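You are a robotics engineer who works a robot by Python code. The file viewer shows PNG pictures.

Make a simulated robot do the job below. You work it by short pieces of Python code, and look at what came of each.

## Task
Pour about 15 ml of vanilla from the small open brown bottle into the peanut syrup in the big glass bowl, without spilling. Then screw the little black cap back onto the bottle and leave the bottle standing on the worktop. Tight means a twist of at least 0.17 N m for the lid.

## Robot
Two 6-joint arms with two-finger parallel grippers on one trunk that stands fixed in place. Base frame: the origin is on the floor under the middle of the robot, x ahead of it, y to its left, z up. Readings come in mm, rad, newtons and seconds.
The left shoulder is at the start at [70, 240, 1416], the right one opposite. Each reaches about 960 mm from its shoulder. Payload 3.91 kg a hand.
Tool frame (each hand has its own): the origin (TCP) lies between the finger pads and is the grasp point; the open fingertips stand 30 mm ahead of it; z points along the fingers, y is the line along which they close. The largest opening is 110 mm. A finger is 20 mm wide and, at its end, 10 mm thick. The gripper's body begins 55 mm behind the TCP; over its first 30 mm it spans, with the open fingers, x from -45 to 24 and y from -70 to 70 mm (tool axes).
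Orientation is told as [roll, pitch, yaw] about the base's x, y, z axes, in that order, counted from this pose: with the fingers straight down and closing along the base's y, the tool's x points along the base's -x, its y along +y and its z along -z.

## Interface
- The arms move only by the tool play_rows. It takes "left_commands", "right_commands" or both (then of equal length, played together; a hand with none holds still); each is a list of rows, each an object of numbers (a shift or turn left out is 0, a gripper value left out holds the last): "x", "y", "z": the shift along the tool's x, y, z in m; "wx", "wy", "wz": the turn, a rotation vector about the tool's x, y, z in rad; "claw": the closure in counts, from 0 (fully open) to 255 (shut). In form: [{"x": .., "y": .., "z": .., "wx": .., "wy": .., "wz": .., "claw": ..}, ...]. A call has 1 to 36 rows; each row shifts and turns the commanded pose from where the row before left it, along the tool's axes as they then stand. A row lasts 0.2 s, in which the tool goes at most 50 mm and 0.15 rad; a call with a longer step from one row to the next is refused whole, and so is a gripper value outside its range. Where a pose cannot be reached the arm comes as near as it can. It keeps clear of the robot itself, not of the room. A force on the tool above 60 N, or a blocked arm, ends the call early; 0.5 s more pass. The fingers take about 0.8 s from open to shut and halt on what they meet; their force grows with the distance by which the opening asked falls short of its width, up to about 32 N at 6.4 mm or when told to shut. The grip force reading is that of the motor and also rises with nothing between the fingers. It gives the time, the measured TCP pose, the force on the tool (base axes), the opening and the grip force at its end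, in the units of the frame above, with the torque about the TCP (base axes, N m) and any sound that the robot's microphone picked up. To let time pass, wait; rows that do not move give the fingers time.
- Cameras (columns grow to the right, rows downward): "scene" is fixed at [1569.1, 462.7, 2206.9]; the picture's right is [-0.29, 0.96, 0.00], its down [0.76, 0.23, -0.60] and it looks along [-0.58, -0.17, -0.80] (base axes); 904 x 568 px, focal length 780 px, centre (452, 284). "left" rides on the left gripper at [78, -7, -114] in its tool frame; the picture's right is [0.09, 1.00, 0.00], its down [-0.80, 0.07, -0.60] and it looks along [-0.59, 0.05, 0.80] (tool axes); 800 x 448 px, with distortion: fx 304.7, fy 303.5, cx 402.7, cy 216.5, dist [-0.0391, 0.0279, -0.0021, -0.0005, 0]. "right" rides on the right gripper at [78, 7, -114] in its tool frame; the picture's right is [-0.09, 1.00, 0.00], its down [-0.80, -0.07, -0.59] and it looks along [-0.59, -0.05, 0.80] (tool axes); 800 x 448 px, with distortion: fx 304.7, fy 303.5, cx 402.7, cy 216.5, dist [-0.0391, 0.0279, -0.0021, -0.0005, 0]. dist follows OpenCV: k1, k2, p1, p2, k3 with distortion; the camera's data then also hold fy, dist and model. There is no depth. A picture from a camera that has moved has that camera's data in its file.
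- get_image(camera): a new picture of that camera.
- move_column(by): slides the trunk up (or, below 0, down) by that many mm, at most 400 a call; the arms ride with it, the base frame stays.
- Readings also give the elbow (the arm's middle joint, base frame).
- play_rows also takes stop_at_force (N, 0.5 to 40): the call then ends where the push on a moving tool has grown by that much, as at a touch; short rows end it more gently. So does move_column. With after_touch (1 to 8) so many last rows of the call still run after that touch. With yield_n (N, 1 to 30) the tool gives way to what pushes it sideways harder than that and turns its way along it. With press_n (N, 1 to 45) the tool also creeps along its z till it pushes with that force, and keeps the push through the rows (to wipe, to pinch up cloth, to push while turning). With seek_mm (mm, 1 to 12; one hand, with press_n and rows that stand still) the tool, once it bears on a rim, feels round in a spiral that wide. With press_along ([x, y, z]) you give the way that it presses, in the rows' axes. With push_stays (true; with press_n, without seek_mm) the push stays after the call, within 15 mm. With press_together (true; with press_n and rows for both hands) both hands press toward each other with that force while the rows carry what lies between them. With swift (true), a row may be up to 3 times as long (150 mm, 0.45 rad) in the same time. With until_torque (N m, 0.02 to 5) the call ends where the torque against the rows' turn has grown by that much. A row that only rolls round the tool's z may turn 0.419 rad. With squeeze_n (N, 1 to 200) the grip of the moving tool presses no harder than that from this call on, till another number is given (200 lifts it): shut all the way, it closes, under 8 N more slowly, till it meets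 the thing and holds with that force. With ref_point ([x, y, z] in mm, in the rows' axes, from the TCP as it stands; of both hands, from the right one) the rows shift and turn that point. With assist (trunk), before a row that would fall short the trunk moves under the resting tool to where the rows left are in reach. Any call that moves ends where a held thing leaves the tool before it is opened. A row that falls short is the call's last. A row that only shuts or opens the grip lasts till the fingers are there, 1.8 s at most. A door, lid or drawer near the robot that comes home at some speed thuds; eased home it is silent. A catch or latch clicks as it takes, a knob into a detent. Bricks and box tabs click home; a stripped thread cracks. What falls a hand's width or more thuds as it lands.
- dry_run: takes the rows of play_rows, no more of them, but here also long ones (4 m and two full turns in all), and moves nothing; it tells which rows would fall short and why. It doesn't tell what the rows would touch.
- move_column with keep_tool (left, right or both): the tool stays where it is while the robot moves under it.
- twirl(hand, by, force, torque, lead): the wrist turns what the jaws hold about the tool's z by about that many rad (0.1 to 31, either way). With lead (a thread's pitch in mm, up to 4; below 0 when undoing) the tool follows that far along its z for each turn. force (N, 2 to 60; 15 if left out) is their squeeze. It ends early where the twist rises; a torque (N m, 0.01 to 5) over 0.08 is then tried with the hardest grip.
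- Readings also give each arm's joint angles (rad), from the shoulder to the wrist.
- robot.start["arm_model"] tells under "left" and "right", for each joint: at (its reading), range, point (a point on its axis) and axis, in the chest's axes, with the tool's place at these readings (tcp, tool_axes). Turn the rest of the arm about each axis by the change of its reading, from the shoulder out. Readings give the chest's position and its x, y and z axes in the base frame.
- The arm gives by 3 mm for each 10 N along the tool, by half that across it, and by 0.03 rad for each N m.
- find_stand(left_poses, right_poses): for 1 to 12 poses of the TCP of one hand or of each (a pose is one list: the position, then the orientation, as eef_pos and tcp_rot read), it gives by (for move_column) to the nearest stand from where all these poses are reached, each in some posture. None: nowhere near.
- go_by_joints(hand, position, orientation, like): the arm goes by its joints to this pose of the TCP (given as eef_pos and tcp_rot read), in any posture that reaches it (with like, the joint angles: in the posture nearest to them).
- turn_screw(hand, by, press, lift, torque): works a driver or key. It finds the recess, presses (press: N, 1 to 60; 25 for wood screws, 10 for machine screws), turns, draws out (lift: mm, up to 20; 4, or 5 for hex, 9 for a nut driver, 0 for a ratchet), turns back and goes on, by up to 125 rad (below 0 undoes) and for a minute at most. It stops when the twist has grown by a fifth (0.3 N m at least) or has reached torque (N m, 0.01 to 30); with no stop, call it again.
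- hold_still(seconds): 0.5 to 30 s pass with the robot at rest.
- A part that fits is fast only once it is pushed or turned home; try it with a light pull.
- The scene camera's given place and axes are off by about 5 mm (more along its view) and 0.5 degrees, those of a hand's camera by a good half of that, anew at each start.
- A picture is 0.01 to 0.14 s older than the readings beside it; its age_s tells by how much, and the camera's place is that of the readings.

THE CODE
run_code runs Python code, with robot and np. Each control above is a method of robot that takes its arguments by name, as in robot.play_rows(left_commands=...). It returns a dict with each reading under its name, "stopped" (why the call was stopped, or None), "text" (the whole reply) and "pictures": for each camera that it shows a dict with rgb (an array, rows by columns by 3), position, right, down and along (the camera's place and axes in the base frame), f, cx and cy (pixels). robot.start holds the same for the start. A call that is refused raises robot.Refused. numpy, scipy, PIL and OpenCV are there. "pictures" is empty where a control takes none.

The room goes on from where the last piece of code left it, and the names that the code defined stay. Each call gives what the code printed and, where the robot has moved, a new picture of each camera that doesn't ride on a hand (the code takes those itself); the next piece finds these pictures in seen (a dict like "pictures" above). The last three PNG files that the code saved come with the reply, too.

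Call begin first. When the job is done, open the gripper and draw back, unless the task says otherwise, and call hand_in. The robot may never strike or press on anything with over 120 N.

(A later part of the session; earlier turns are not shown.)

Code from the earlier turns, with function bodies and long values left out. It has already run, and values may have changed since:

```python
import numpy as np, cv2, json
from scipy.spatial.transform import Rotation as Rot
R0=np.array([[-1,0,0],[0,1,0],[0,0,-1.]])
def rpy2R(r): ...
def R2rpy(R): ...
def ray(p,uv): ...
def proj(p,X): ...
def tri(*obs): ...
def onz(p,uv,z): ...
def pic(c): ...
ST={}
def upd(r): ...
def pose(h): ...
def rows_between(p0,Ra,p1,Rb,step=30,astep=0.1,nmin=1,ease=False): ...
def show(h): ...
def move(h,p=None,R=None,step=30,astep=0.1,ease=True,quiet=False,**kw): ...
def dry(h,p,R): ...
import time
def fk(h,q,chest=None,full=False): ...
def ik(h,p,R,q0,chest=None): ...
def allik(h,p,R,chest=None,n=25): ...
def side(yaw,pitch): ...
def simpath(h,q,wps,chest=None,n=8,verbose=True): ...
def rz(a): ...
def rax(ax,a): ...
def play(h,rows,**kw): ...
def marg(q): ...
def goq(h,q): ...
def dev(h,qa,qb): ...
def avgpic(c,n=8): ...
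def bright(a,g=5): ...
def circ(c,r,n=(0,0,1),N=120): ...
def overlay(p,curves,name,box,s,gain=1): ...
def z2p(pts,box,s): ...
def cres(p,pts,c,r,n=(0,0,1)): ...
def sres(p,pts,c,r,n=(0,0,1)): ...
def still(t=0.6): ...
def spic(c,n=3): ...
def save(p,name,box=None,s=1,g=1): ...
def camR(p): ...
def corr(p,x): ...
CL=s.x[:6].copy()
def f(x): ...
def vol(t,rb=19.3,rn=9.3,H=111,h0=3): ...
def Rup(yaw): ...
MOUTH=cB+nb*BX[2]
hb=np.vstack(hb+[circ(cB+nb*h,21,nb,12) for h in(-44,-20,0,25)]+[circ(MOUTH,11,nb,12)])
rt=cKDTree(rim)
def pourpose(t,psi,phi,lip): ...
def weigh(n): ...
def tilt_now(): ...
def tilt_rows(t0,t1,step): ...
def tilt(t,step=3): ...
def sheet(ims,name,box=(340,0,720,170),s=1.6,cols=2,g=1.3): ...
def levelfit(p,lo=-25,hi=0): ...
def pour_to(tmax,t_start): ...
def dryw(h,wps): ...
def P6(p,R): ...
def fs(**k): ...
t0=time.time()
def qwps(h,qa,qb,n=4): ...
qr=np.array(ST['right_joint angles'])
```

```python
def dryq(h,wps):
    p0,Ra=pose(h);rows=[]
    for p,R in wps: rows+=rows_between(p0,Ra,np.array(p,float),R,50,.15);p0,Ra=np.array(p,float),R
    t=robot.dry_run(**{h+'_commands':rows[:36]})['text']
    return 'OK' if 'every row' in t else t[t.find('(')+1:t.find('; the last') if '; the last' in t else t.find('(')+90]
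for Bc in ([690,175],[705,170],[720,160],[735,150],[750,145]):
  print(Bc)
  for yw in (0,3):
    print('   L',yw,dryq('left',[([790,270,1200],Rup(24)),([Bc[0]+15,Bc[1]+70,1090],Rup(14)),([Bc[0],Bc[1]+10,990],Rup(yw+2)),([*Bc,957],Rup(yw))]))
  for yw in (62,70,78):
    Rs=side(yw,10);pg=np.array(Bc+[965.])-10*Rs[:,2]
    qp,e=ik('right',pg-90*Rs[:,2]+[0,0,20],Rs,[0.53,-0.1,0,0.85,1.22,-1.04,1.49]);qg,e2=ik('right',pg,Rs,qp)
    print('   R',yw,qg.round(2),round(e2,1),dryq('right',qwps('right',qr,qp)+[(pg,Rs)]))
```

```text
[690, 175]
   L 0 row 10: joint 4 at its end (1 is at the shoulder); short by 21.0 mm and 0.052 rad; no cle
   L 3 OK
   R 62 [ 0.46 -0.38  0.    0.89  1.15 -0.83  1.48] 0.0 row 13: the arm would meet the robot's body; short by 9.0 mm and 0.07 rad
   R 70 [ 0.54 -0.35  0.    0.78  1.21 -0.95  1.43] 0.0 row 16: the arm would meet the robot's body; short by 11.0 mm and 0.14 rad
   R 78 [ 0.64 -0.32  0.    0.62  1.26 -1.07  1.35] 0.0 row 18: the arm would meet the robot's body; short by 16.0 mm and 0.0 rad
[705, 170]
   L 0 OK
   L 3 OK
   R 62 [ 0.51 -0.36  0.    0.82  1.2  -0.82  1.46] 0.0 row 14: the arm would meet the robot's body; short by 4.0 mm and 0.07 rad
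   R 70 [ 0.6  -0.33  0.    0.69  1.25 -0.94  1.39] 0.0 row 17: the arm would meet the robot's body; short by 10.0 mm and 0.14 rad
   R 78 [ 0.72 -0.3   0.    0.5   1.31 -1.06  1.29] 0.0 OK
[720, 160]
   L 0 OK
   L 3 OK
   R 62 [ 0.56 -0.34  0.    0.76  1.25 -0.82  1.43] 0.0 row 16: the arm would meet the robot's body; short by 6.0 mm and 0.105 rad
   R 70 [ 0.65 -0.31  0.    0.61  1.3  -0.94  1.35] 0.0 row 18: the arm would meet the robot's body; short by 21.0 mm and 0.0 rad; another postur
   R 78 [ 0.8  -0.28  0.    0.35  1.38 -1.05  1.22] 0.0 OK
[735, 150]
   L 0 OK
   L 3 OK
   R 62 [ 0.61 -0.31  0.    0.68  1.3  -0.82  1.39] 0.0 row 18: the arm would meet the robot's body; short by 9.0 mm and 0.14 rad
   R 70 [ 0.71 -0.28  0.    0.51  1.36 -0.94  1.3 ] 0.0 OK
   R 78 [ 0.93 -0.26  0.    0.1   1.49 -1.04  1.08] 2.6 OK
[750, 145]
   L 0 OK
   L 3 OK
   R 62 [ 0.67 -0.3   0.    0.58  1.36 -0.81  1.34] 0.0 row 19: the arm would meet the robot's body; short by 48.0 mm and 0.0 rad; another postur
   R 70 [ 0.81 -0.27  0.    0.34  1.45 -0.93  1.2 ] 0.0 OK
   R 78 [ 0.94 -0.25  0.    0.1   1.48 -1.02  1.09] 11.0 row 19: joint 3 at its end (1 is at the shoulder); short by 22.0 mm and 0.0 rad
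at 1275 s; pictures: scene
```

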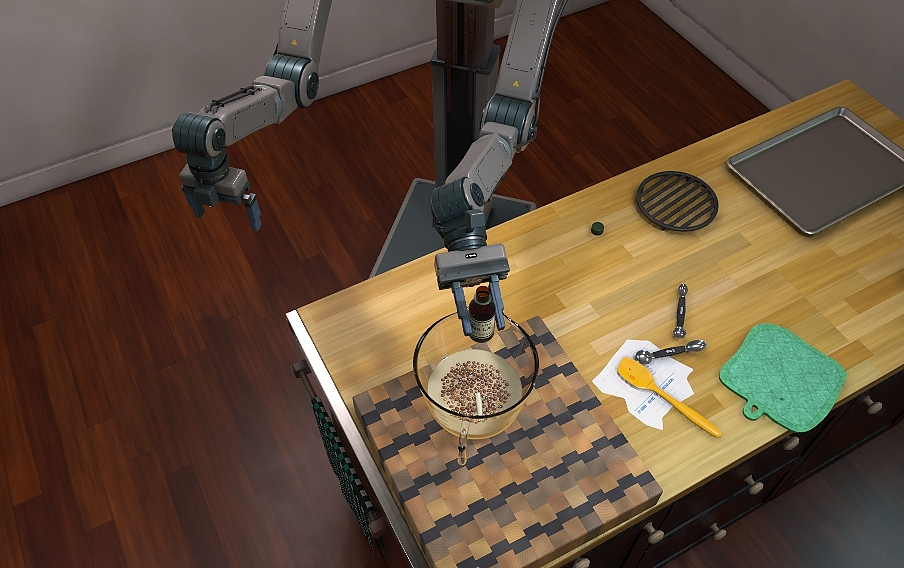

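```python
B=np.array([730,153.])
def clear(h,wps,pts=hb):
    p0,Ra=pose(h);out=[]
    for p,R in wps:
        p=np.array(p,float);rv=Rot.from_matrix(Ra.T@R).as_rotvec()
        out.append(int(min(rt.query(p0+(p-p0)*t+pts@(Ra@Rot.from_rotvec(rv*t).as_matrix()).T)[0].min() for t in np.linspace(0,1,10))));p0,Ra=p,R
    return out
wps=[([770,255,1200],Rup(23)),([720,215,1120],Rup(14)),([725,175,1020],Rup(5)),([*B,985],Rup(2)),([*B,957],Rup(2))]
back=[([*B,985],Rup(2)),([725,175,1020],Rup(5)),([715,215,1100],Rup(13)),([690,300,1190],Rup(28))]
print(dryq('left',wps+back),clear('left',wps+back))
simpath('left',np.array(ST['left_joint angles']),wps+back)
for yw in (72,75):
    Rs=side(yw,10);pg=np.array([*B,965.])-8*Rs[:,2]
    qp,e=ik('right',pg-90*Rs[:,2]+[0,0,20],Rs,[0.53,-0.1,0,0.85,1.22,-1.04,1.49]);qg,e2=ik('right',pg,Rs,qp)
    print('   R',yw,qg.round(2),round(e2,1),dryq('right',qwps('right',qr,qp)+[(pg,Rs)]))
```

```text
OK [55, 37, 46, 108, 126, 126, 108, 47, 47]
[ 770.  255. 1200.] [ 0.54 -0.13  0.    1.63  2.57  1.02  0.38] err 0.0 jump 0.07 elbow [ 297.  185. 1077.]
[ 720.  215. 1120.] [ 0.32 -0.18  0.    1.73  2.68  0.84  0.25] err 0.0 jump 0.03 elbow [ 216.  165. 1039.]
[ 725.  175. 1020.] [ 0.25 -0.18  0.    1.53  2.8   0.56  0.17] err 0.0 jump 0.04 elbow [ 190.  166. 1030.]
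[730. 153. 985.] [ 0.25 -0.19  0.    1.42  2.82  0.45  0.14] err 0.0 jump 0.01 elbow [ 191.  161. 1031.]
[730. 153. 957.] [ 0.25 -0.18  0.    1.35  2.77  0.38  0.2 ] err 0.0 jump 0.01 elbow [ 191.  165. 1031.]
[730. 153. 985.] [ 0.25 -0.19  0.    1.42  2.82  0.45  0.14] err 0.0 jump 0.01 elbow [ 191.  161. 1031.]
[ 725.  175. 1020.] [ 0.25 -0.18  0.    1.53  2.8   0.56  0.17] err 0.0 jump 0.01 elbow [ 190.  166. 1030.]
[ 715.  215. 1100.] [ 0.29 -0.17  0.    1.71  2.7   0.79  0.26] err 0.0 jump 0.03 elbow [ 205.  170. 1034.]
[ 690.  300. 1190.] [ 0.38 -0.07  0.    1.88  2.57  1.11  0.39] err 0.0 jump 0.04 elbow [ 240.  210. 1043.]
   R 72 [ 0.73 -0.29  0.    0.47  1.36 -0.96  1.28] 0.0 OK
   R 75 [ 0.8  -0.28  0.    0.36  1.4  -1.01  1.22] 0.0 OK
at 1275 s; pictures: scene
```

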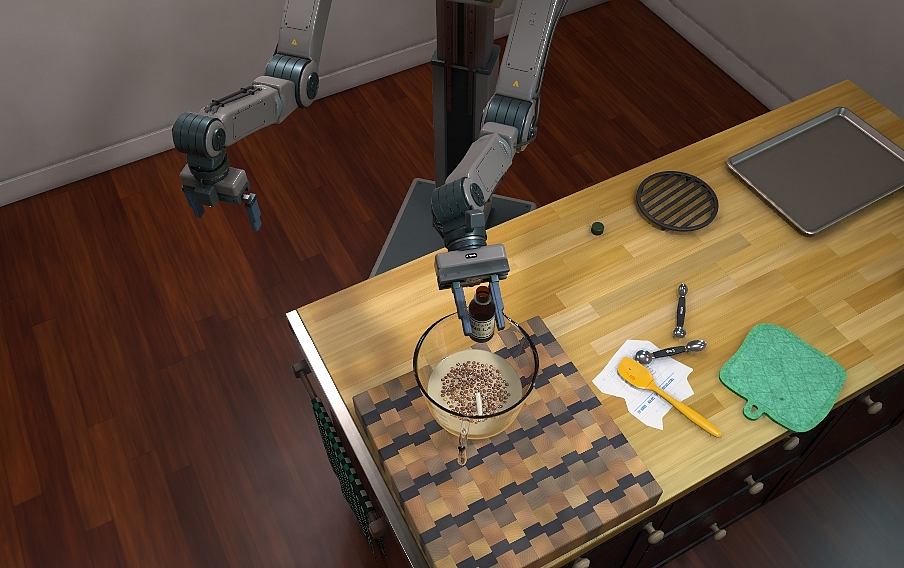

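```python
wps=[([750,260,1205],Rup(23)),([705,220,1140],Rup(16)),([708,195,1060],Rup(9)),([722,172,1010],Rup(4)),([*B,972],Rup(2))]
print(dryq('left',wps),clear('left',wps))
if dryq('left',wps)=='OK':
    for p,R in wps: move('left',p,R,step=14)
a=spic('left');save(a,'l.png');print(tilt_now())
```

```text
OK [59, 51, 58, 76, 113]
left t 1278.1 pos [751.4, 258.5, 1205.6] rot [-0.01, 1.229, -2.745] F [0.0, -0.3, -1.3] T [0.01, 0.01, -0.01] w 41.6 gf 19.4 q [0.503, -0.136, 0.0, 1.719, 2.576, 1.051, 0.346] stop None
left t 1280.3 pos [703.7, 219.7, 1138.9] rot [-0.018, 1.224, -2.882] F [0.1, -0.4, -0.8] T [0.05, -0.01, 0.02] w 41.6 gf 18.9 q [0.305, -0.201, 0.0, 1.81, 2.649, 0.909, 0.239] stop None
left t 1282.4 pos [708.9, 196.3, 1059.7] rot [-0.012, 1.225, -2.997] F [0.0, -0.3, -1.3] T [-0.01, -0.01, -0.01] w 41.6 gf 19.4 q [0.232, -0.185, 0.0, 1.676, 2.747, 0.691, 0.201] stop None
left t 1284.3 pos [722.1, 171.0, 1010.8] rot [-0.007, 1.227, -3.083] F [-0.5, 0.6, -0.7] T [0.01, 0.01, -0.01] w 41.6 gf 18.9 q [0.234, -0.182, 0.0, 1.529, 2.82, 0.538, 0.145] stop None
left t 1285.8 pos [729.2, 152.8, 971.4] rot [0.006, 1.225, -3.099] F [-0.2, 0.2, -1.3] T [-0.01, 0.0, 0.02] w 41.6 gf 18.6 q [0.246, -0.192, 0.0, 1.401, 2.796, 0.426, 0.171] stop None
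0.28
at 1286 s; pictures: scene, l.png
```

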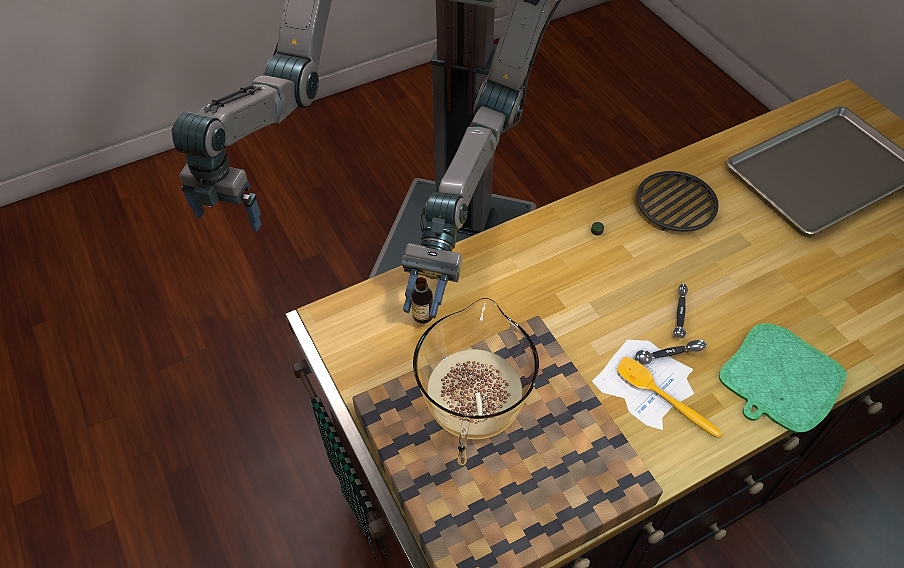

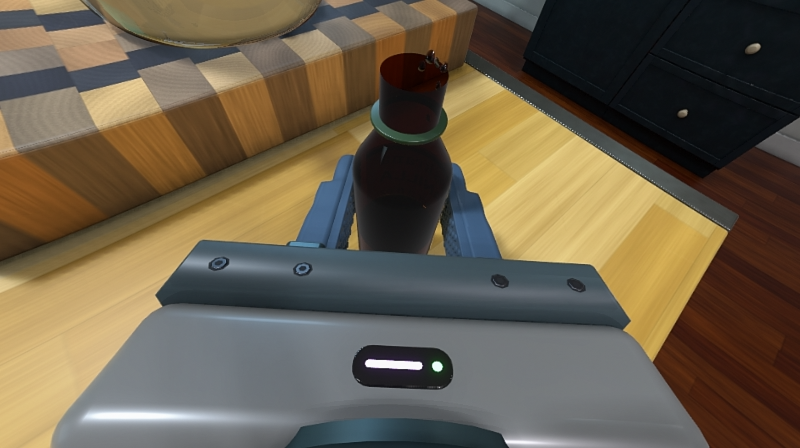

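```python
def shift(h,d,step=2,**kw):
    P,R=pose(h);d=np.array(d,float);n=max(1,int(np.ceil(np.linalg.norm(d)/step)));v=R.T@d/n/1000
    r=play(h,[dict(x=float(v[0]),y=float(v[1]),z=float(v[2]))]*n,**kw);show(h);return r
shift('left',[0,0,-20],step=1,stop_at_force=2.5)
r=still(2);print(r['left_mean force']);show('left')
```

```text
STOPPED stopped in row 18 (left hand): the force on the tool changed by as much as was asked; the commanded pose now lies on the row's line, as far along as the tool got
left t 1290.4 pos [729.6, 153.1, 959.6] rot [0.008, 1.226, -3.095] F [0.3, -0.9, -1.4] T [-0.02, -0.02, 0.0] w 41.6 gf 18.9 q [0.246, -0.185, 0.0, 1.365, 2.777, 0.393, 0.199] stop stopped in row 18 (left hand): the force on the tool changed by as much as was asked; the commanded pose now lies on the row's line, as far along as the tool got
[-0.1, 0.12, -0.93]
left t 1292.4 pos [730.8, 153.0, 958.9] rot [0.006, 1.226, -3.096] F [0.3, 0.8, 0.0] T [-0.02, -0.01, 0.0] w 41.6 gf 19.1 q [0.246, -0.187, 0.0, 1.365, 2.775, 0.393, 0.201] stop None
at 1292 s; pictures: scene
```

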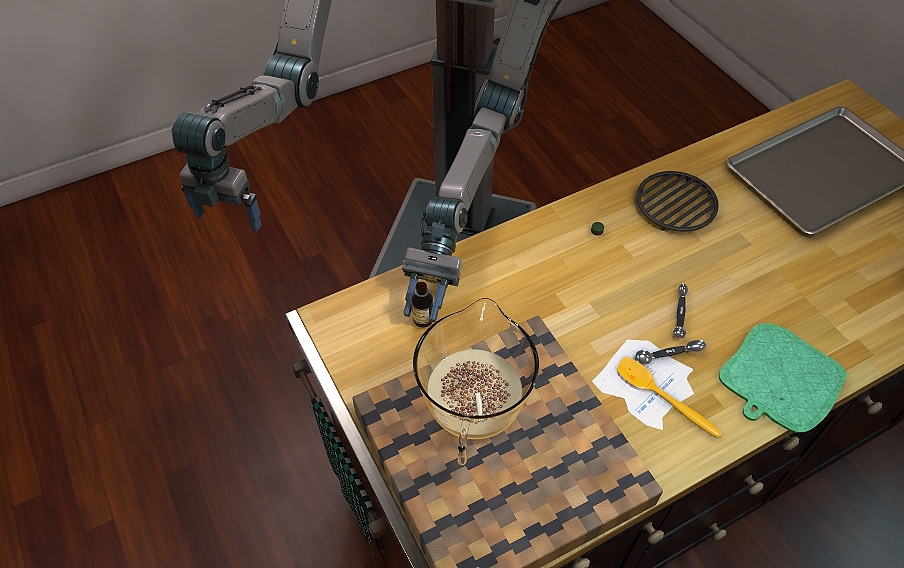

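```python
for i in range(4):
    shift('left',[0,0,-0.7]);r=still(2);print(r['left_mean force'])
    if r['left_mean force'][2]>0: break
```

```text
left t 1293.3 pos [730.8, 153.2, 958.7] rot [0.009, 1.23, -3.097] F [-0.4, -0.7, 1.6] T [-0.02, -0.02, -0.01] w 41.6 gf 18.4 q [0.246, -0.185, 0.0, 1.361, 2.773, 0.387, 0.202] stop None
[0.45, -0.56, 3.03]
at 1295 s; pictures: scene
```

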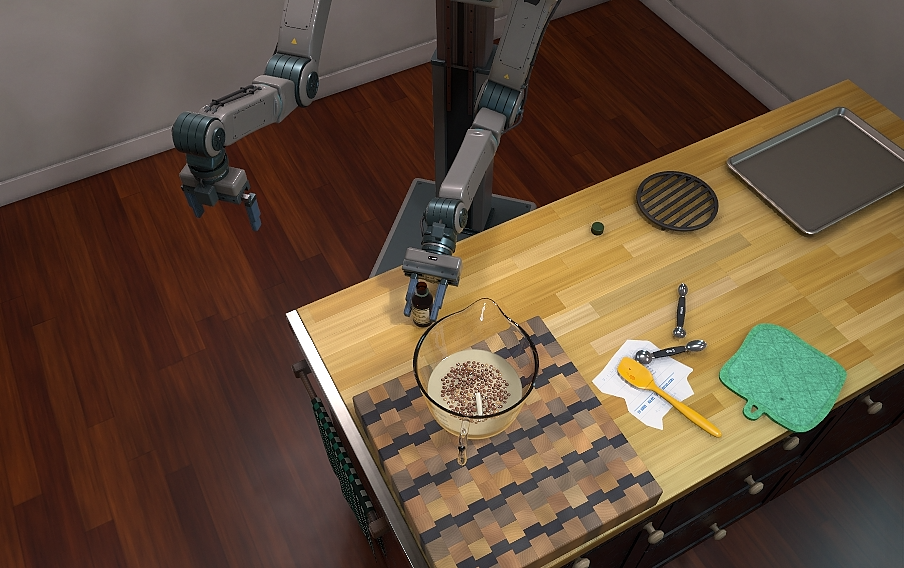

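```python
PB,RB=pose('left');BOT=PB+RB@MOUTH;print('mouth',BOT)
play('left',[dict(claw=c) for c in (170,160,150,135,110,70,30,0,0)]);still();show('left')
Wd=corr(spic('left',5),CL)
wps=[([728,158,1000],Rup(3)),([718,175,1055],Rup(8)),([705,215,1110],Rup(14)),([690,300,1190],Rup(28))]
print(dryq('left',wps),clear('left',wps))
save(Wd,'l.png')
```

```text
mouth [ 732.70861829  153.73095312 1023.14229081]
left t 1299.5 pos [731.3, 153.2, 958.5] rot [-0.004, 1.232, -3.107] F [0.1, 0.6, -0.6] T [-0.01, -0.02, 0.02] w 109.6 gf 0.0 q [0.246, -0.187, 0.0, 1.36, 2.765, 0.382, 0.206] stop None
OK [120, 88, 57, 57]
at 1300 s; pictures: scene, l.png
```

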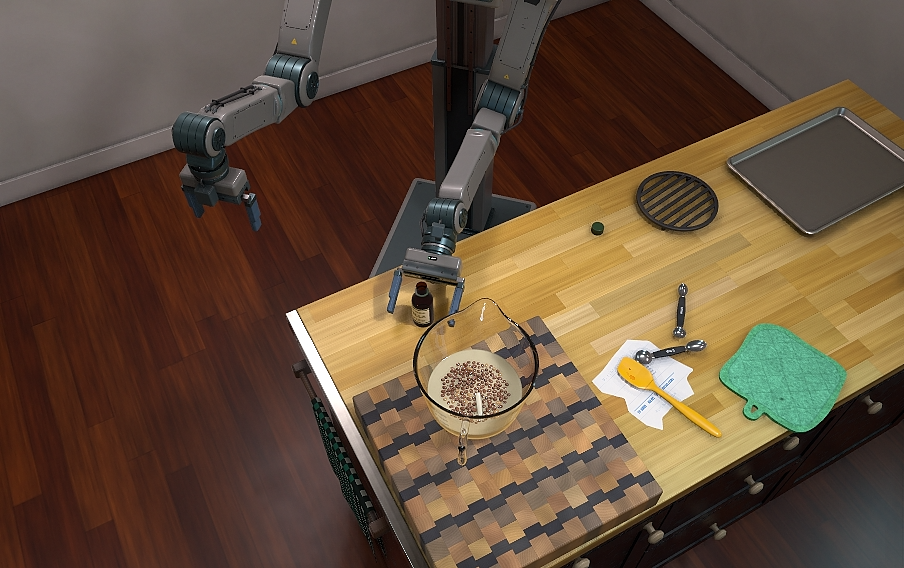

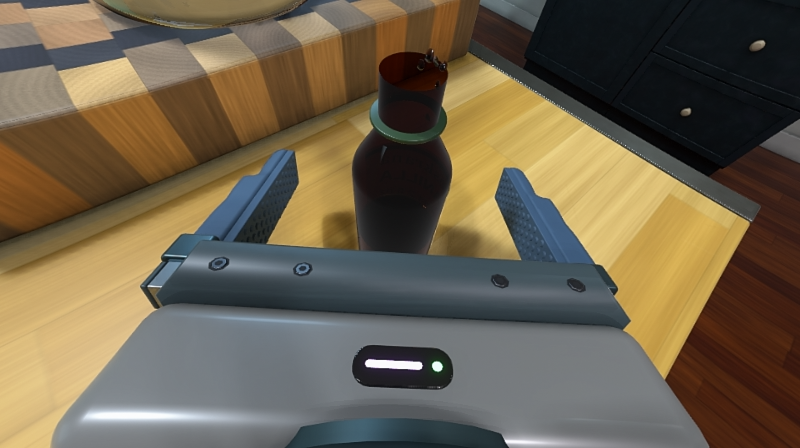

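```python
for p,R in wps: move('left',p,R,step=15)
move('left',[600,380,1170],Rup(37),step=25)
qc=np.array(ST['left_joint angles'])
for p in ([520,400,1100],[480,420,1060],[560,380,1120],[600,350,1100]):
    for q in allik('left',p,R0): print(p,q.round(2),dev('left',qc,q))
```

```text
left t 1301.8 pos [727.3, 159.2, 999.2] rot [0.002, 1.221, -3.092] F [-0.4, -0.8, 0.6] T [-0.02, 0.02, 0.03] w 109.6 gf 0.0 q [0.244, -0.194, 0.0, 1.48, 2.826, 0.504, 0.133] stop None
!! left hand out of reach, approached as far as the arm can row 6 (row 6: the arm would meet the robot's body; short by 5.0 mm and 0.0 rad)
left t 1303.2 pos [718.1, 171.6, 1049.0] rot [-0.01, 1.228, -3.022] F [0.1, -0.3, 0.1] T [-0.01, 0.0, -0.01] w 109.6 gf 0.0 q [0.246, -0.22, 0.0, 1.614, 2.733, 0.641, 0.187] stop None
left t 1305.2 pos [705.3, 215.0, 1111.4] rot [-0.014, 1.222, -2.909] F [-0.7, 0.1, 0.2] T [0.03, -0.01, 0.01] w 109.6 gf 0.1 q [0.274, -0.188, 0.0, 1.766, 2.677, 0.838, 0.244] stop None
left t 1308.0 pos [688.4, 301.5, 1187.7] rot [-0.009, 1.229, -2.665] F [0.0, -0.5, 0.0] T [0.02, -0.01, 0.0] w 109.6 gf 0.1 q [0.37, -0.07, 0.0, 1.892, 2.576, 1.115, 0.387] stop None
left t 1309.9 pos [601.0, 379.1, 1172.4] rot [-0.005, 1.223, -2.501] F [0.6, 0.1, 0.5] T [-0.02, -0.02, 0.0] w 109.6 gf 0.0 q [0.194, 0.127, 0.0, 2.086, 2.585, 1.246, 0.564] stop None
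[480, 420, 1060] [-0.98  2.51  0.    1.92 -1.17  0.37 -2.55] (216, 0, np.float64(1060.0))
[480, 420, 1060] [-0.98  2.51  0.    1.92  1.97 -0.37  0.59] (145, 0, np.float64(1060.0))
at 1310 s; pictures: scene
```

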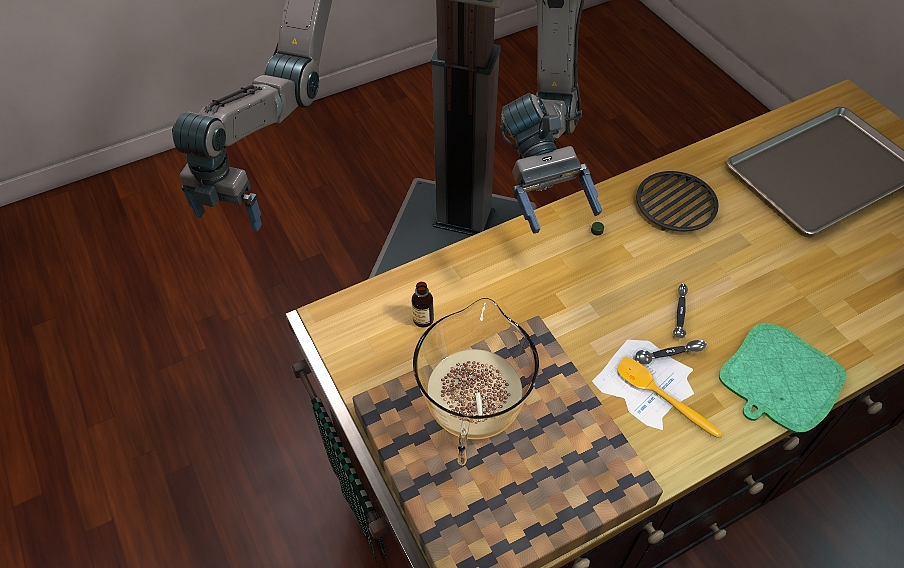

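```python
def lean(a,yaw=0): return rax([0,1,0],-a)@rz(yaw)@R0
for p,a in (([560,420,1120],40),([520,450,1100],35),([600,400,1150],45),([620,420,1170],60)):
    for q in allik('left',p,lean(a)): print(p,a,q.round(2),dev('left',qc,q))
```

```text
[560, 420, 1120] 40 [ 0.1   0.77  0.    2.05  0.63 -1.35  0.34] (184, 0, np.float64(1120.0))
[560, 420, 1120] 40 [ 0.1   0.77  0.    2.05 -2.51  1.35 -2.81] (330, 4, np.float64(1116.0))
[560, 420, 1120] 40 [-0.89  2.37  0.    2.05 -0.02 -0.49  2.39] (165, 0, np.float64(1120.0))
[520, 450, 1100] 35 [-0.05  0.97  0.    2.06  0.76 -1.24  0.43] (158, 0, np.float64(1100.0))
[520, 450, 1100] 35 [-0.05  0.97  0.    2.07 -2.38  1.24 -2.71] (316, 5, np.float64(1095.0))
[520, 450, 1100] 35 [-0.84  2.17  0.    2.06  0.24 -0.44  1.96] (152, 0, np.float64(1100.0))
[600, 400, 1150] 45 [-0.88  2.5   0.    2.02 -0.11 -0.52  2.6 ] (172, 1, np.float64(1149.0))
[600, 400, 1150] 45 [ 0.23  0.64  0.    2.02 -2.6   1.39 -2.88] (338, 4, np.float64(1146.0))
[600, 400, 1150] 45 [ 0.23  0.64  0.    2.02  0.54 -1.39  0.27] (207, 0, np.float64(1150.0))
[620, 420, 1170] 60 [ 0.16  0.72  0.    2.   -2.64  1.04 -2.82] (315, 11, np.float64(1159.0))
[620, 420, 1170] 60 [ 0.16  0.72  0.    2.    0.5  -1.04  0.32] (187, 0, np.float64(1170.0))
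[620, 420, 1170] 60 [-0.91  2.43  0.    2.   -0.37 -0.76  2.74] (151, 34, np.float64(1136.0))
at 1310 s; pictures: none, as the robot has not moved
```

```python
r=upd(robot.go_by_joints(hand='left',position=[520,450,1100],orientation=R2rpy(lean(35)).tolist(),like=[-0.05,0.97,0,2.06,0.76,-1.24,0.43]));show('left')
wps=[([440,448,1020],lean(10)),([402,448,985],R0),([402,448,945],R0)]
simpath('left',np.array(ST['left_joint angles']),wps);print(dryq('left',wps))
```

```text
left t 1314.4 pos [520.5, 449.1, 1099.8] rot [-0.002, -0.612, 0.0] F [-0.5, -0.4, -0.4] T [-0.02, -0.02, -0.02] w 109.6 gf 0.0 q [-0.047, 0.976, 0.0, 2.079, 0.764, -1.241, 0.438] stop None
[ 440.  448. 1020.] [-0.09  0.86  0.    2.01  0.82 -1.61  0.33] err 0.0 jump 0.05 elbow [  67.  552. 1148.]
[402. 448. 985.] [-0.12  0.81  0.    1.97  0.82 -1.73  0.29] err 0.0 jump 0.02 elbow [  55.  537. 1132.]
[402. 448. 945.] [-0.14  0.73  0.    1.9   0.73 -1.68  0.22] err 0.0 jump 0.01 elbow [  48.  513. 1110.]
OK
at 1314 s; pictures: scene
```

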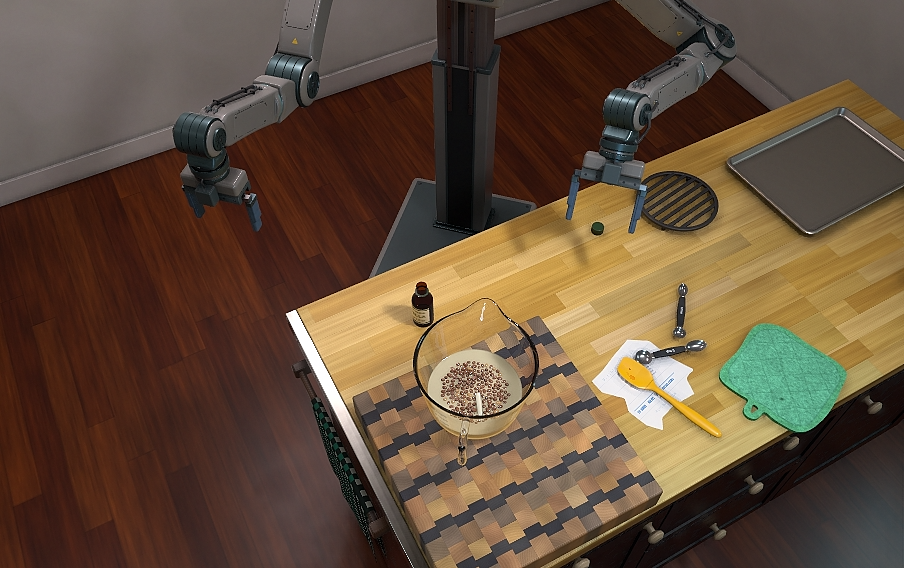

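```python
move('left',[440,448,1020],lean(10),step=20);move('left',[402,448,975],R0,step=15)
play('left',[dict(claw=140)])
C1=corr(spic('left',5),CL);show('left')
overlay(C1,[circ([402,448,929],12.5),circ([402,448,913],12.5)],'a.png',(320,70,480,230),6,1.5);save(C1,'l.png')
```

```text
left t 1316.4 pos [439.4, 448.9, 1019.8] rot [0.005, -0.171, -0.001] F [0.0, 0.1, -0.2] T [0.01, -0.01, 0.02] w 109.6 gf 0.1 q [-0.099, 0.88, 0.0, 2.03, 0.831, -1.6, 0.347] stop None
left t 1318.0 pos [402.4, 446.3, 976.3] rot [-0.002, -0.003, -0.001] F [-0.1, 1.5, 0.1] T [-0.01, 0.01, -0.01] w 109.6 gf 0.0 q [-0.136, 0.799, 0.0, 1.974, 0.799, -1.71, 0.288] stop None
left t 1321.2 pos [402.3, 446.8, 975.8] rot [-0.009, 0.0, -0.002] F [-0.2, -0.5, -0.2] T [0.0, -0.03, -0.02] w 49.4 gf 0.1 q [-0.136, 0.803, 0.0, 1.97, 0.808, -1.71, 0.286] stop None
at 1321 s; pictures: scene, a.png, l.png
```

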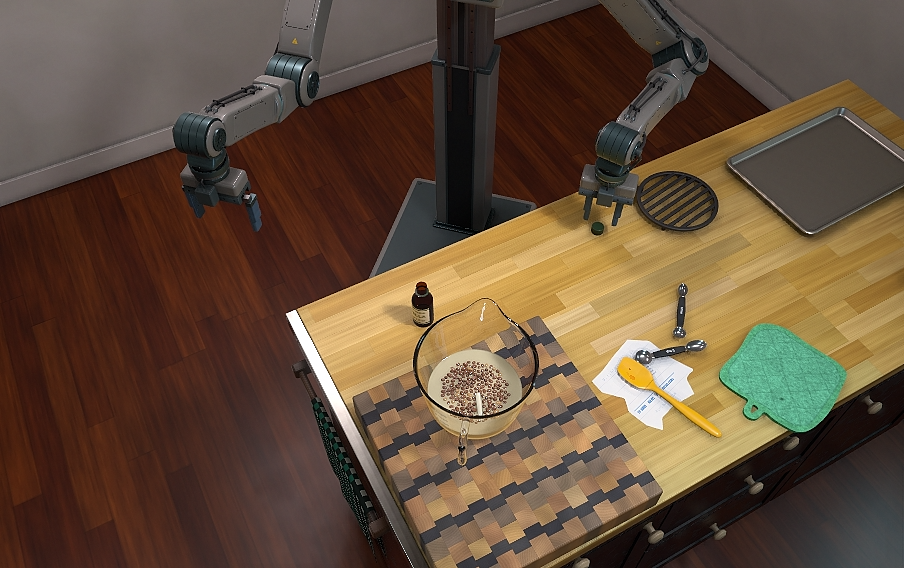

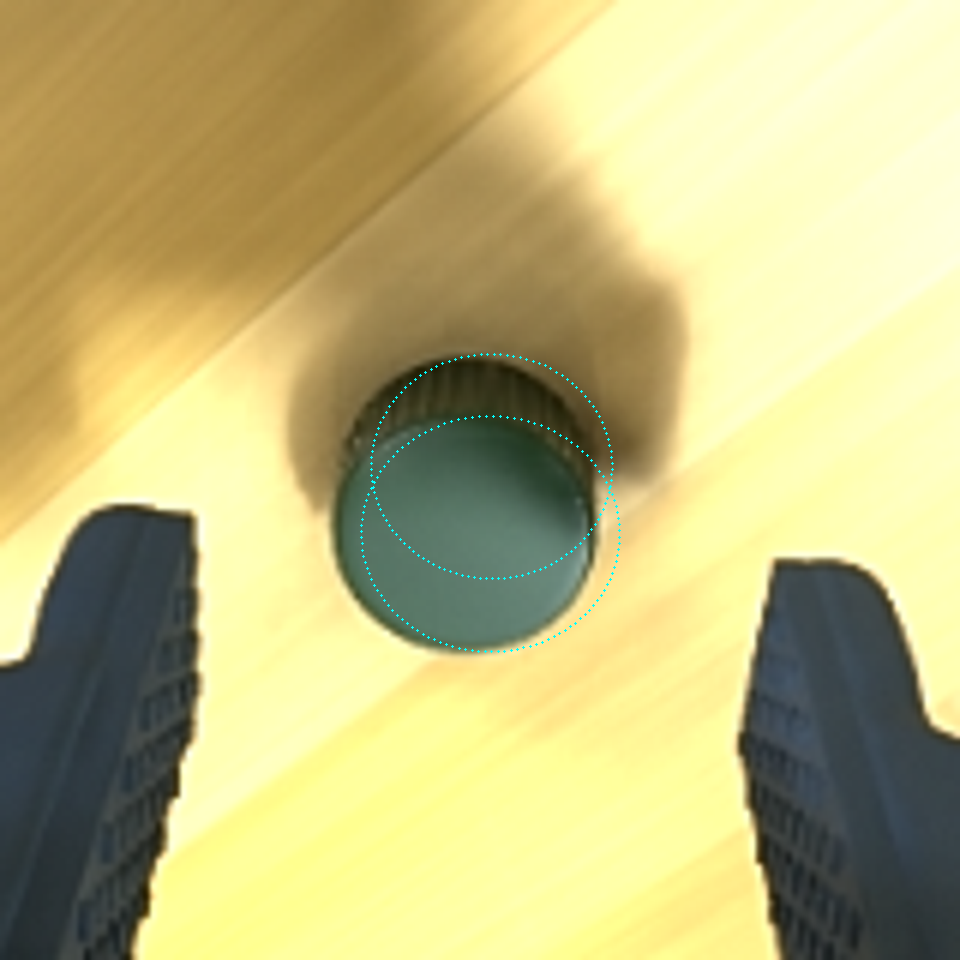

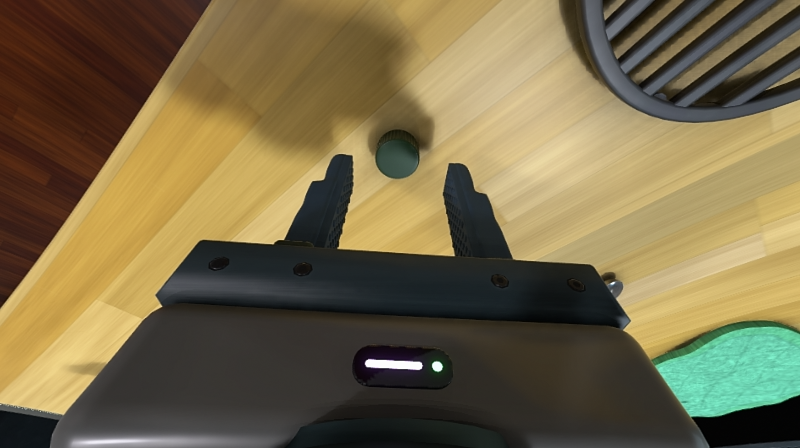

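```python
move('left',[402.3,445.8,951],R0,step=8)
shift('left',[0,0,-14],step=1,stop_at_force=2.5);still();show('left');ZTOUCH=pose('left')[0][2]
shift('left',[0,0,3],step=1.5)
C2=spic('left',5);show('left');save(C2,'a.png',(320,110,480,260),6,1.5)
```

```text
left t 1322.7 pos [400.9, 445.9, 951.6] rot [0.003, -0.004, -0.001] F [-0.5, -0.3, -0.4] T [0.05, -0.01, -0.01] w 49.4 gf 0.1 q [-0.147, 0.745, 0.0, 1.932, 0.737, -1.686, 0.241] stop None
STOPPED stopped in row 13 (left hand): the force on the tool changed by as much as was asked; the commanded pose now lies on the row's line, as far along as the tool got
left t 1325.8 pos [403.3, 446.5, 940.3] rot [0.003, -0.004, -0.001] F [0.3, -0.8, 0.5] T [0.01, 0.03, 0.0] w 49.4 gf 0.0 q [-0.147, 0.723, 0.0, 1.909, 0.714, -1.676, 0.22] stop stopped in row 13 (left hand): the force on the tool changed by as much as was asked; the commanded pose now lies on the row's line, as far along as the tool got
left t 1326.4 pos [400.7, 445.4, 940.6] rot [0.003, -0.004, -0.001] F [0.4, -0.6, 1.0] T [-0.05, -0.01, 0.03] w 49.6 gf 0.5 q [-0.148, 0.724, 0.0, 1.909, 0.714, -1.672, 0.222] stop None
left t 1327.1 pos [401.8, 447.1, 942.2] rot [0.003, -0.004, -0.001] F [-0.5, -0.5, 0.3] T [0.01, 0.01, -0.02] w 49.6 gf 0.0 q [-0.147, 0.73, 0.0, 1.915, 0.719, -1.677, 0.225] stop None
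left t 1327.7 pos [401.9, 446.9, 942.3] rot [0.003, -0.004, -0.001] F [-0.3, 0.2, -0.4] T [-0.02, 0.02, 0.02] w 49.6 gf 0.0 q [-0.147, 0.728, 0.0, 1.915, 0.719, -1.677, 0.225] stop None
at 1328 s; pictures: scene, a.png
```

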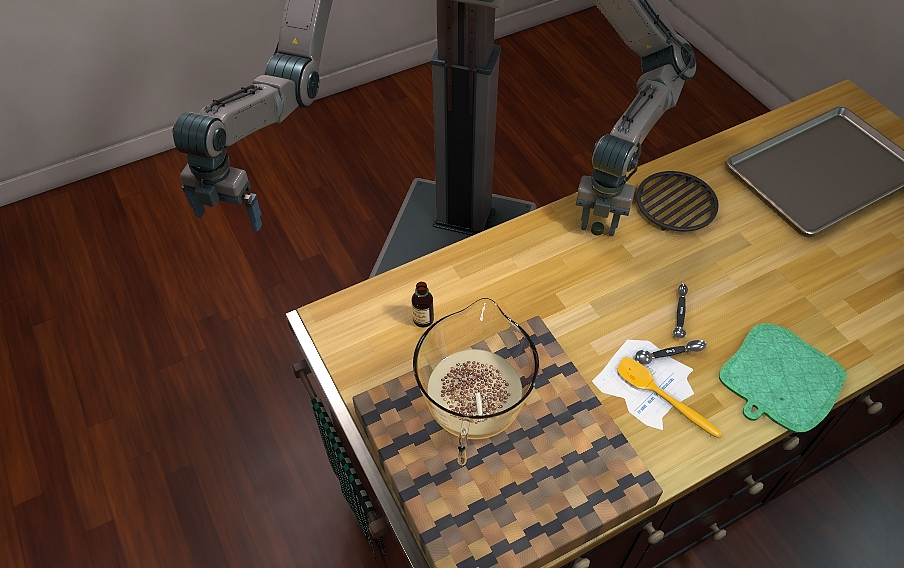

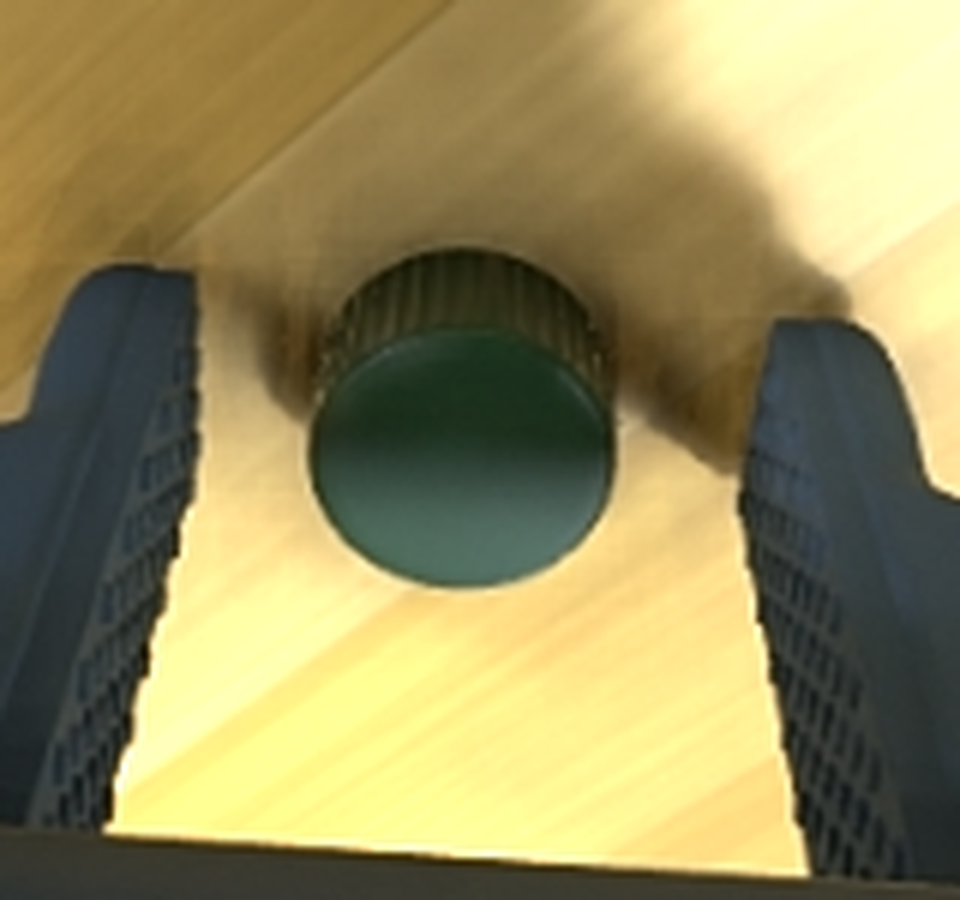

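```python
shift('left',[0,0,0.8])
def roll(h,a,step=.2,**kw):
    n=int(np.ceil(abs(a)/step));r=play(h,[dict(wz=a/n)]*n,**kw);return r
roll('left',-np.pi/2);C3=spic('left',3);show('left')
play('left',[dict(claw=c) for c in (170,182,190,196,202,210,255)],squeeze_n=8);C4=spic('left',3);show('left')
play('left',[dict(claw=c) for c in (200,190,175,160)]);C5=spic('left',3)
roll('left',np.pi/2);C6=spic('left',3);show('left')
sheet([('turned',C3),('nip',C4),('open',C5),('back',C6)],'a.png',box=(340,130,460,240),s=5,g=1.6)
```

```text
left t 1328.3 pos [401.1, 447.5, 944.7] rot [0.003, -0.004, -0.001] F [-0.7, 0.0, 0.3] T [0.01, 0.0, -0.04] w 49.6 gf 0.0 q [-0.147, 0.731, 0.0, 1.916, 0.723, -1.677, 0.229] stop None
left t 1331.0 pos [402.0, 446.7, 944.3] rot [0.0, -0.005, 1.574] F [-0.2, 0.0, 1.7] T [-0.01, -0.01, 0.01] w 49.6 gf 0.1 q [-0.147, 0.73, 0.0, 1.92, 0.719, -1.681, 1.803] stop None
left t 1334.1 pos [400.9, 446.8, 944.1] rot [-0.001, 0.001, 1.571] F [0.4, -0.8, 0.8] T [0.01, -0.04, 0.02] w 25.7 gf 10.2 q [-0.145, 0.733, 0.0, 1.916, 0.726, -1.681, 1.803] stop None
left t 1338.8 pos [402.7, 447.9, 944.7] rot [0.002, -0.004, 0.004] F [-0.1, -0.7, 0.0] T [-0.04, 0.01, -0.01] w 41.0 gf 0.1 q [-0.147, 0.733, 0.0, 1.916, 0.723, -1.676, 0.234] stop None
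at 1339 s; pictures: scene, a.png
```

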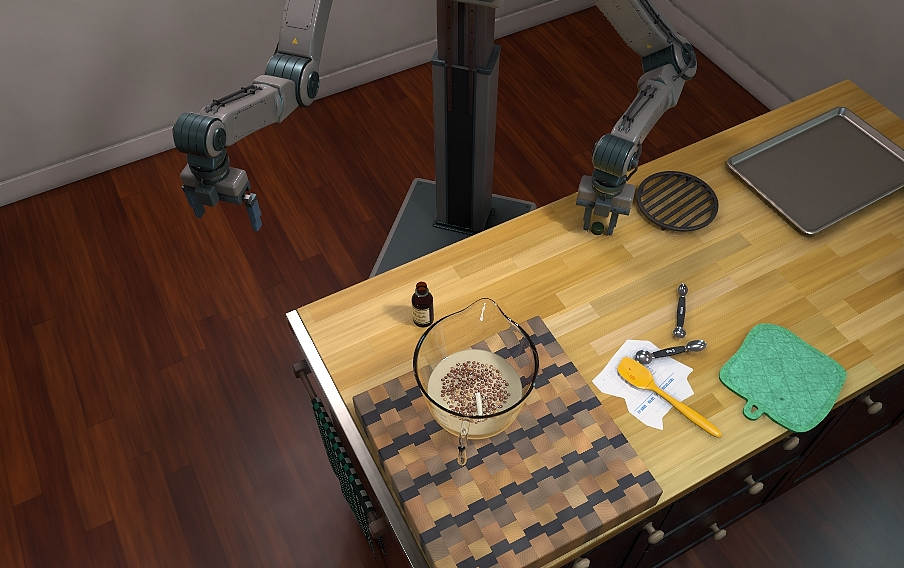

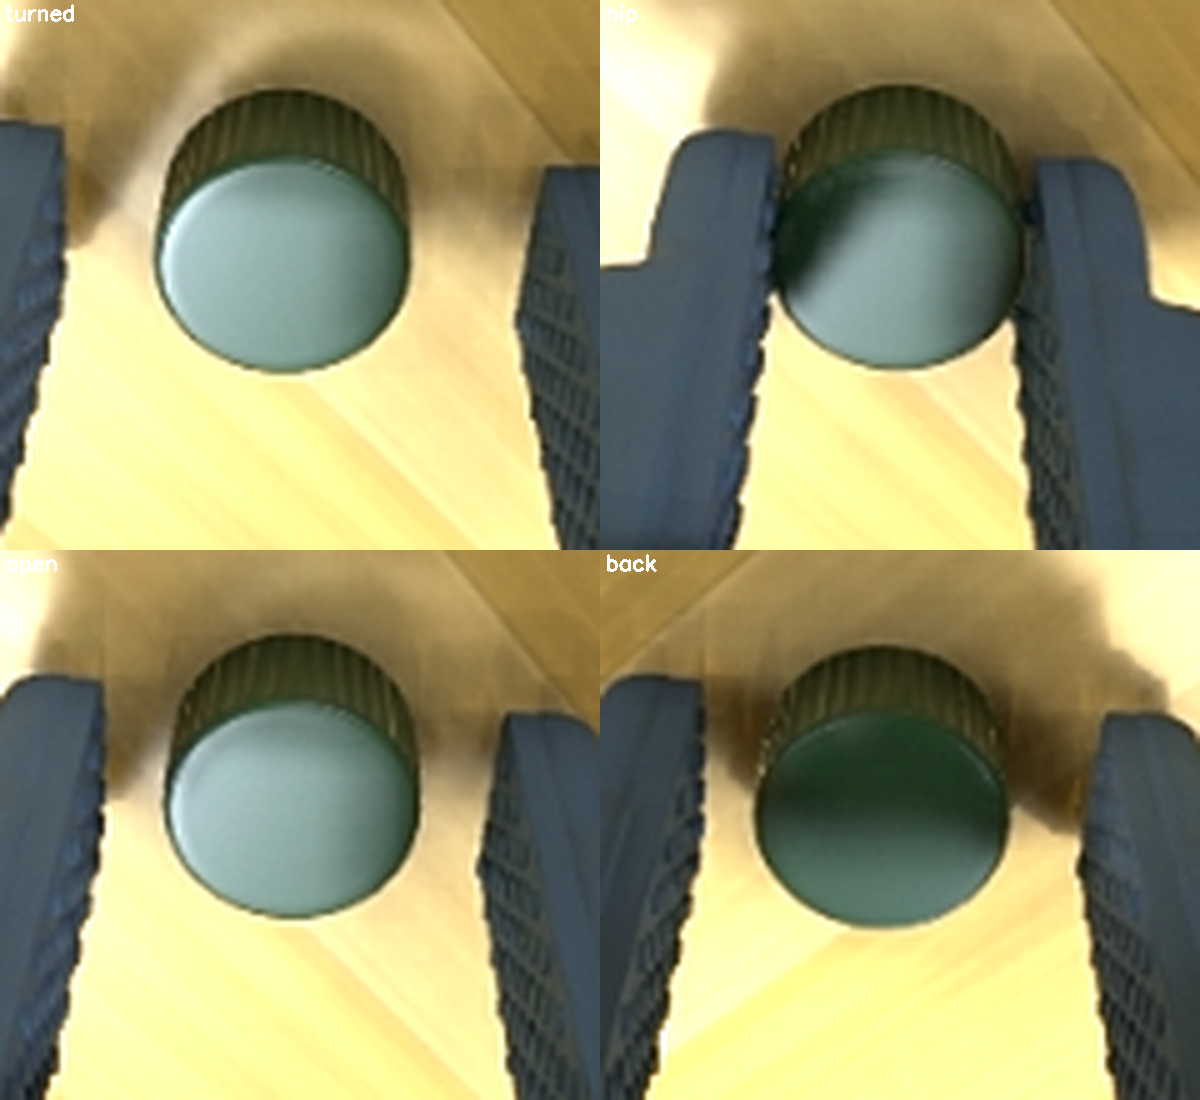

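```python
play('left',[dict(claw=c) for c in (175,185,191,196,202,210,255)],squeeze_n=10)
play('left',[dict(claw=255),dict(claw=255)],squeeze_n=200);C7=spic('left',5);show('left')
shift('left',[0,0,35],step=7);C8=spic('left',8);show('left')
sheet([('grip',C7),('lift',C8)],'a.png',box=(340,130,460,240),s=5,g=1.6)
# plan the way to the bottle
wps=[([470,400,1030],lean(12)),([600,270,1085],lean(18)),([690,170,1095],lean(8)),([731,153.5,1080],R0),([731,153.5,1040],R0)]
simpath('left',np.array(ST['left_joint angles']),wps);print(dryq('left',wps),clear('left',wps))
```

```text
left t 1342.5 pos [402.2, 447.4, 944.2] rot [0.004, -0.001, 0.002] F [0.4, -0.2, 0.2] T [0.01, -0.01, -0.01] w 25.3 gf 30.1 q [-0.145, 0.731, 0.0, 1.916, 0.723, -1.681, 0.232] stop None
left t 1344.0 pos [400.7, 445.4, 979.1] rot [0.004, -0.001, 0.002] F [0.1, 0.5, 0.6] T [0.0, -0.02, -0.01] w 25.3 gf 30.2 q [-0.138, 0.803, 0.0, 1.983, 0.799, -1.719, 0.3] stop None
left t 1344.6 pos [400.9, 445.5, 979.2] rot [0.004, -0.001, 0.002] F [0.2, 0.6, 0.5] T [0.03, 0.0, 0.02] w 25.3 gf 30.2 q [-0.136, 0.803, 0.0, 1.983, 0.799, -1.719, 0.3] stop None
[ 470.  400. 1030.] [ 0.04  0.64  0.    2.03  0.65 -1.78  0.27] err 0.0 jump 0.02 elbow [ 104.  485. 1088.]
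[ 600.  270. 1085.] [ 0.41  0.09  0.    1.86  0.1  -1.95  0.03] err 0.0 jump 0.08 elbow [ 253.  278. 1050.]
[ 690.  170. 1095.] [ 0.69 -0.14  0.    1.41 -0.13 -1.97  0.02] err 0.0 jump 0.07 elbow [ 344.  181. 1116.]
[ 731.  154. 1080.] [ 0.85 -0.14  0.    1.08 -0.1  -1.93  0.07] err 0.0 jump 0.05 elbow [ 388.  181. 1162.]
[ 731.  154. 1040.] [ 0.82 -0.14  0.    1.02 -0.1  -1.84  0.08] err 0.0 jump 0.01 elbow [ 380.  182. 1153.]
OK [279, 132, 86, 61, 50]
at 1345 s; pictures: scene, a.png
```

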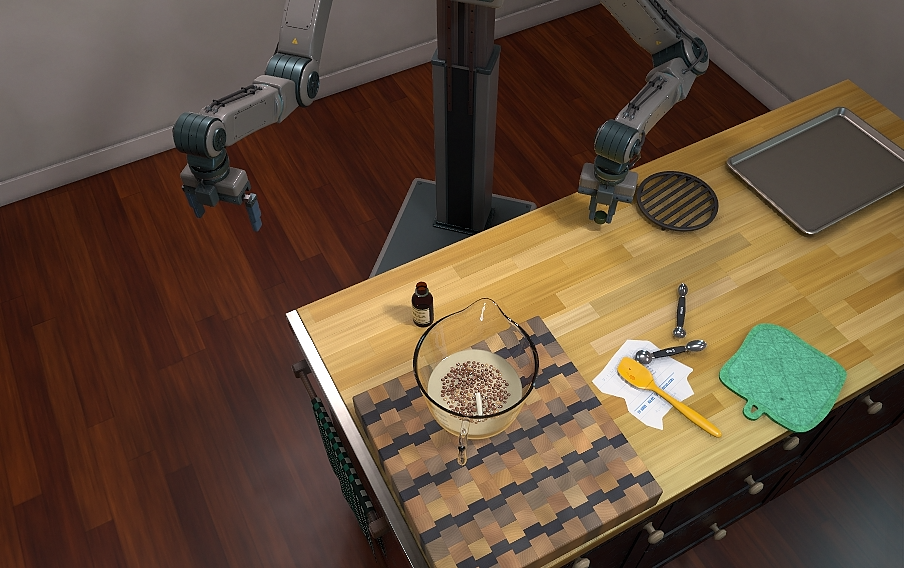

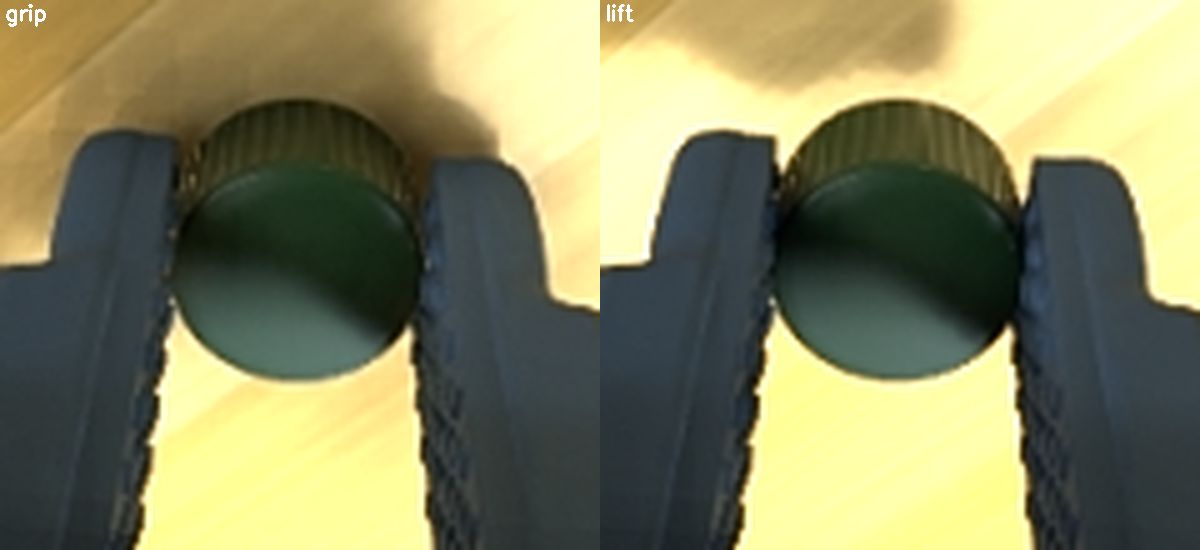

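```python
RS=side(73,9);BC=np.array([732.5,153.7])
pg=np.array([*BC,962.])-7*RS[:,2];pp=pg-95*RS[:,2]+[0,0,15]
qr=np.array(ST['right_joint angles'])
qp,e=ik('right',pp,RS,[0.53,-0.1,0,0.85,1.22,-1.04,1.49]);qg,e2=ik('right',pg,RS,qp);print(qp.round(2),qg.round(2))
wr=qwps('right',qr,qp,5)[:-1]+[(pp,RS)]
for P,R in wr: print(P.round(),(P+hb[:-60]@R.T)[:,2].min().round())
print(dryq('right',wr+[(pg,RS)]))
```

```text
[ 0.54 -0.18  0.    0.91  1.29 -1.15  1.52] [ 0.81 -0.28  0.    0.31  1.46 -0.97  1.16]
[ 728. -167. 1056.] 1017.0
[ 723.  -93. 1023.] 978.0
[ 715.  -28. 1006.] 961.0
[707.  24. 999.] 955.0
[703.  57. 993.] 957.0
OK
at 1345 s; pictures: scene
```

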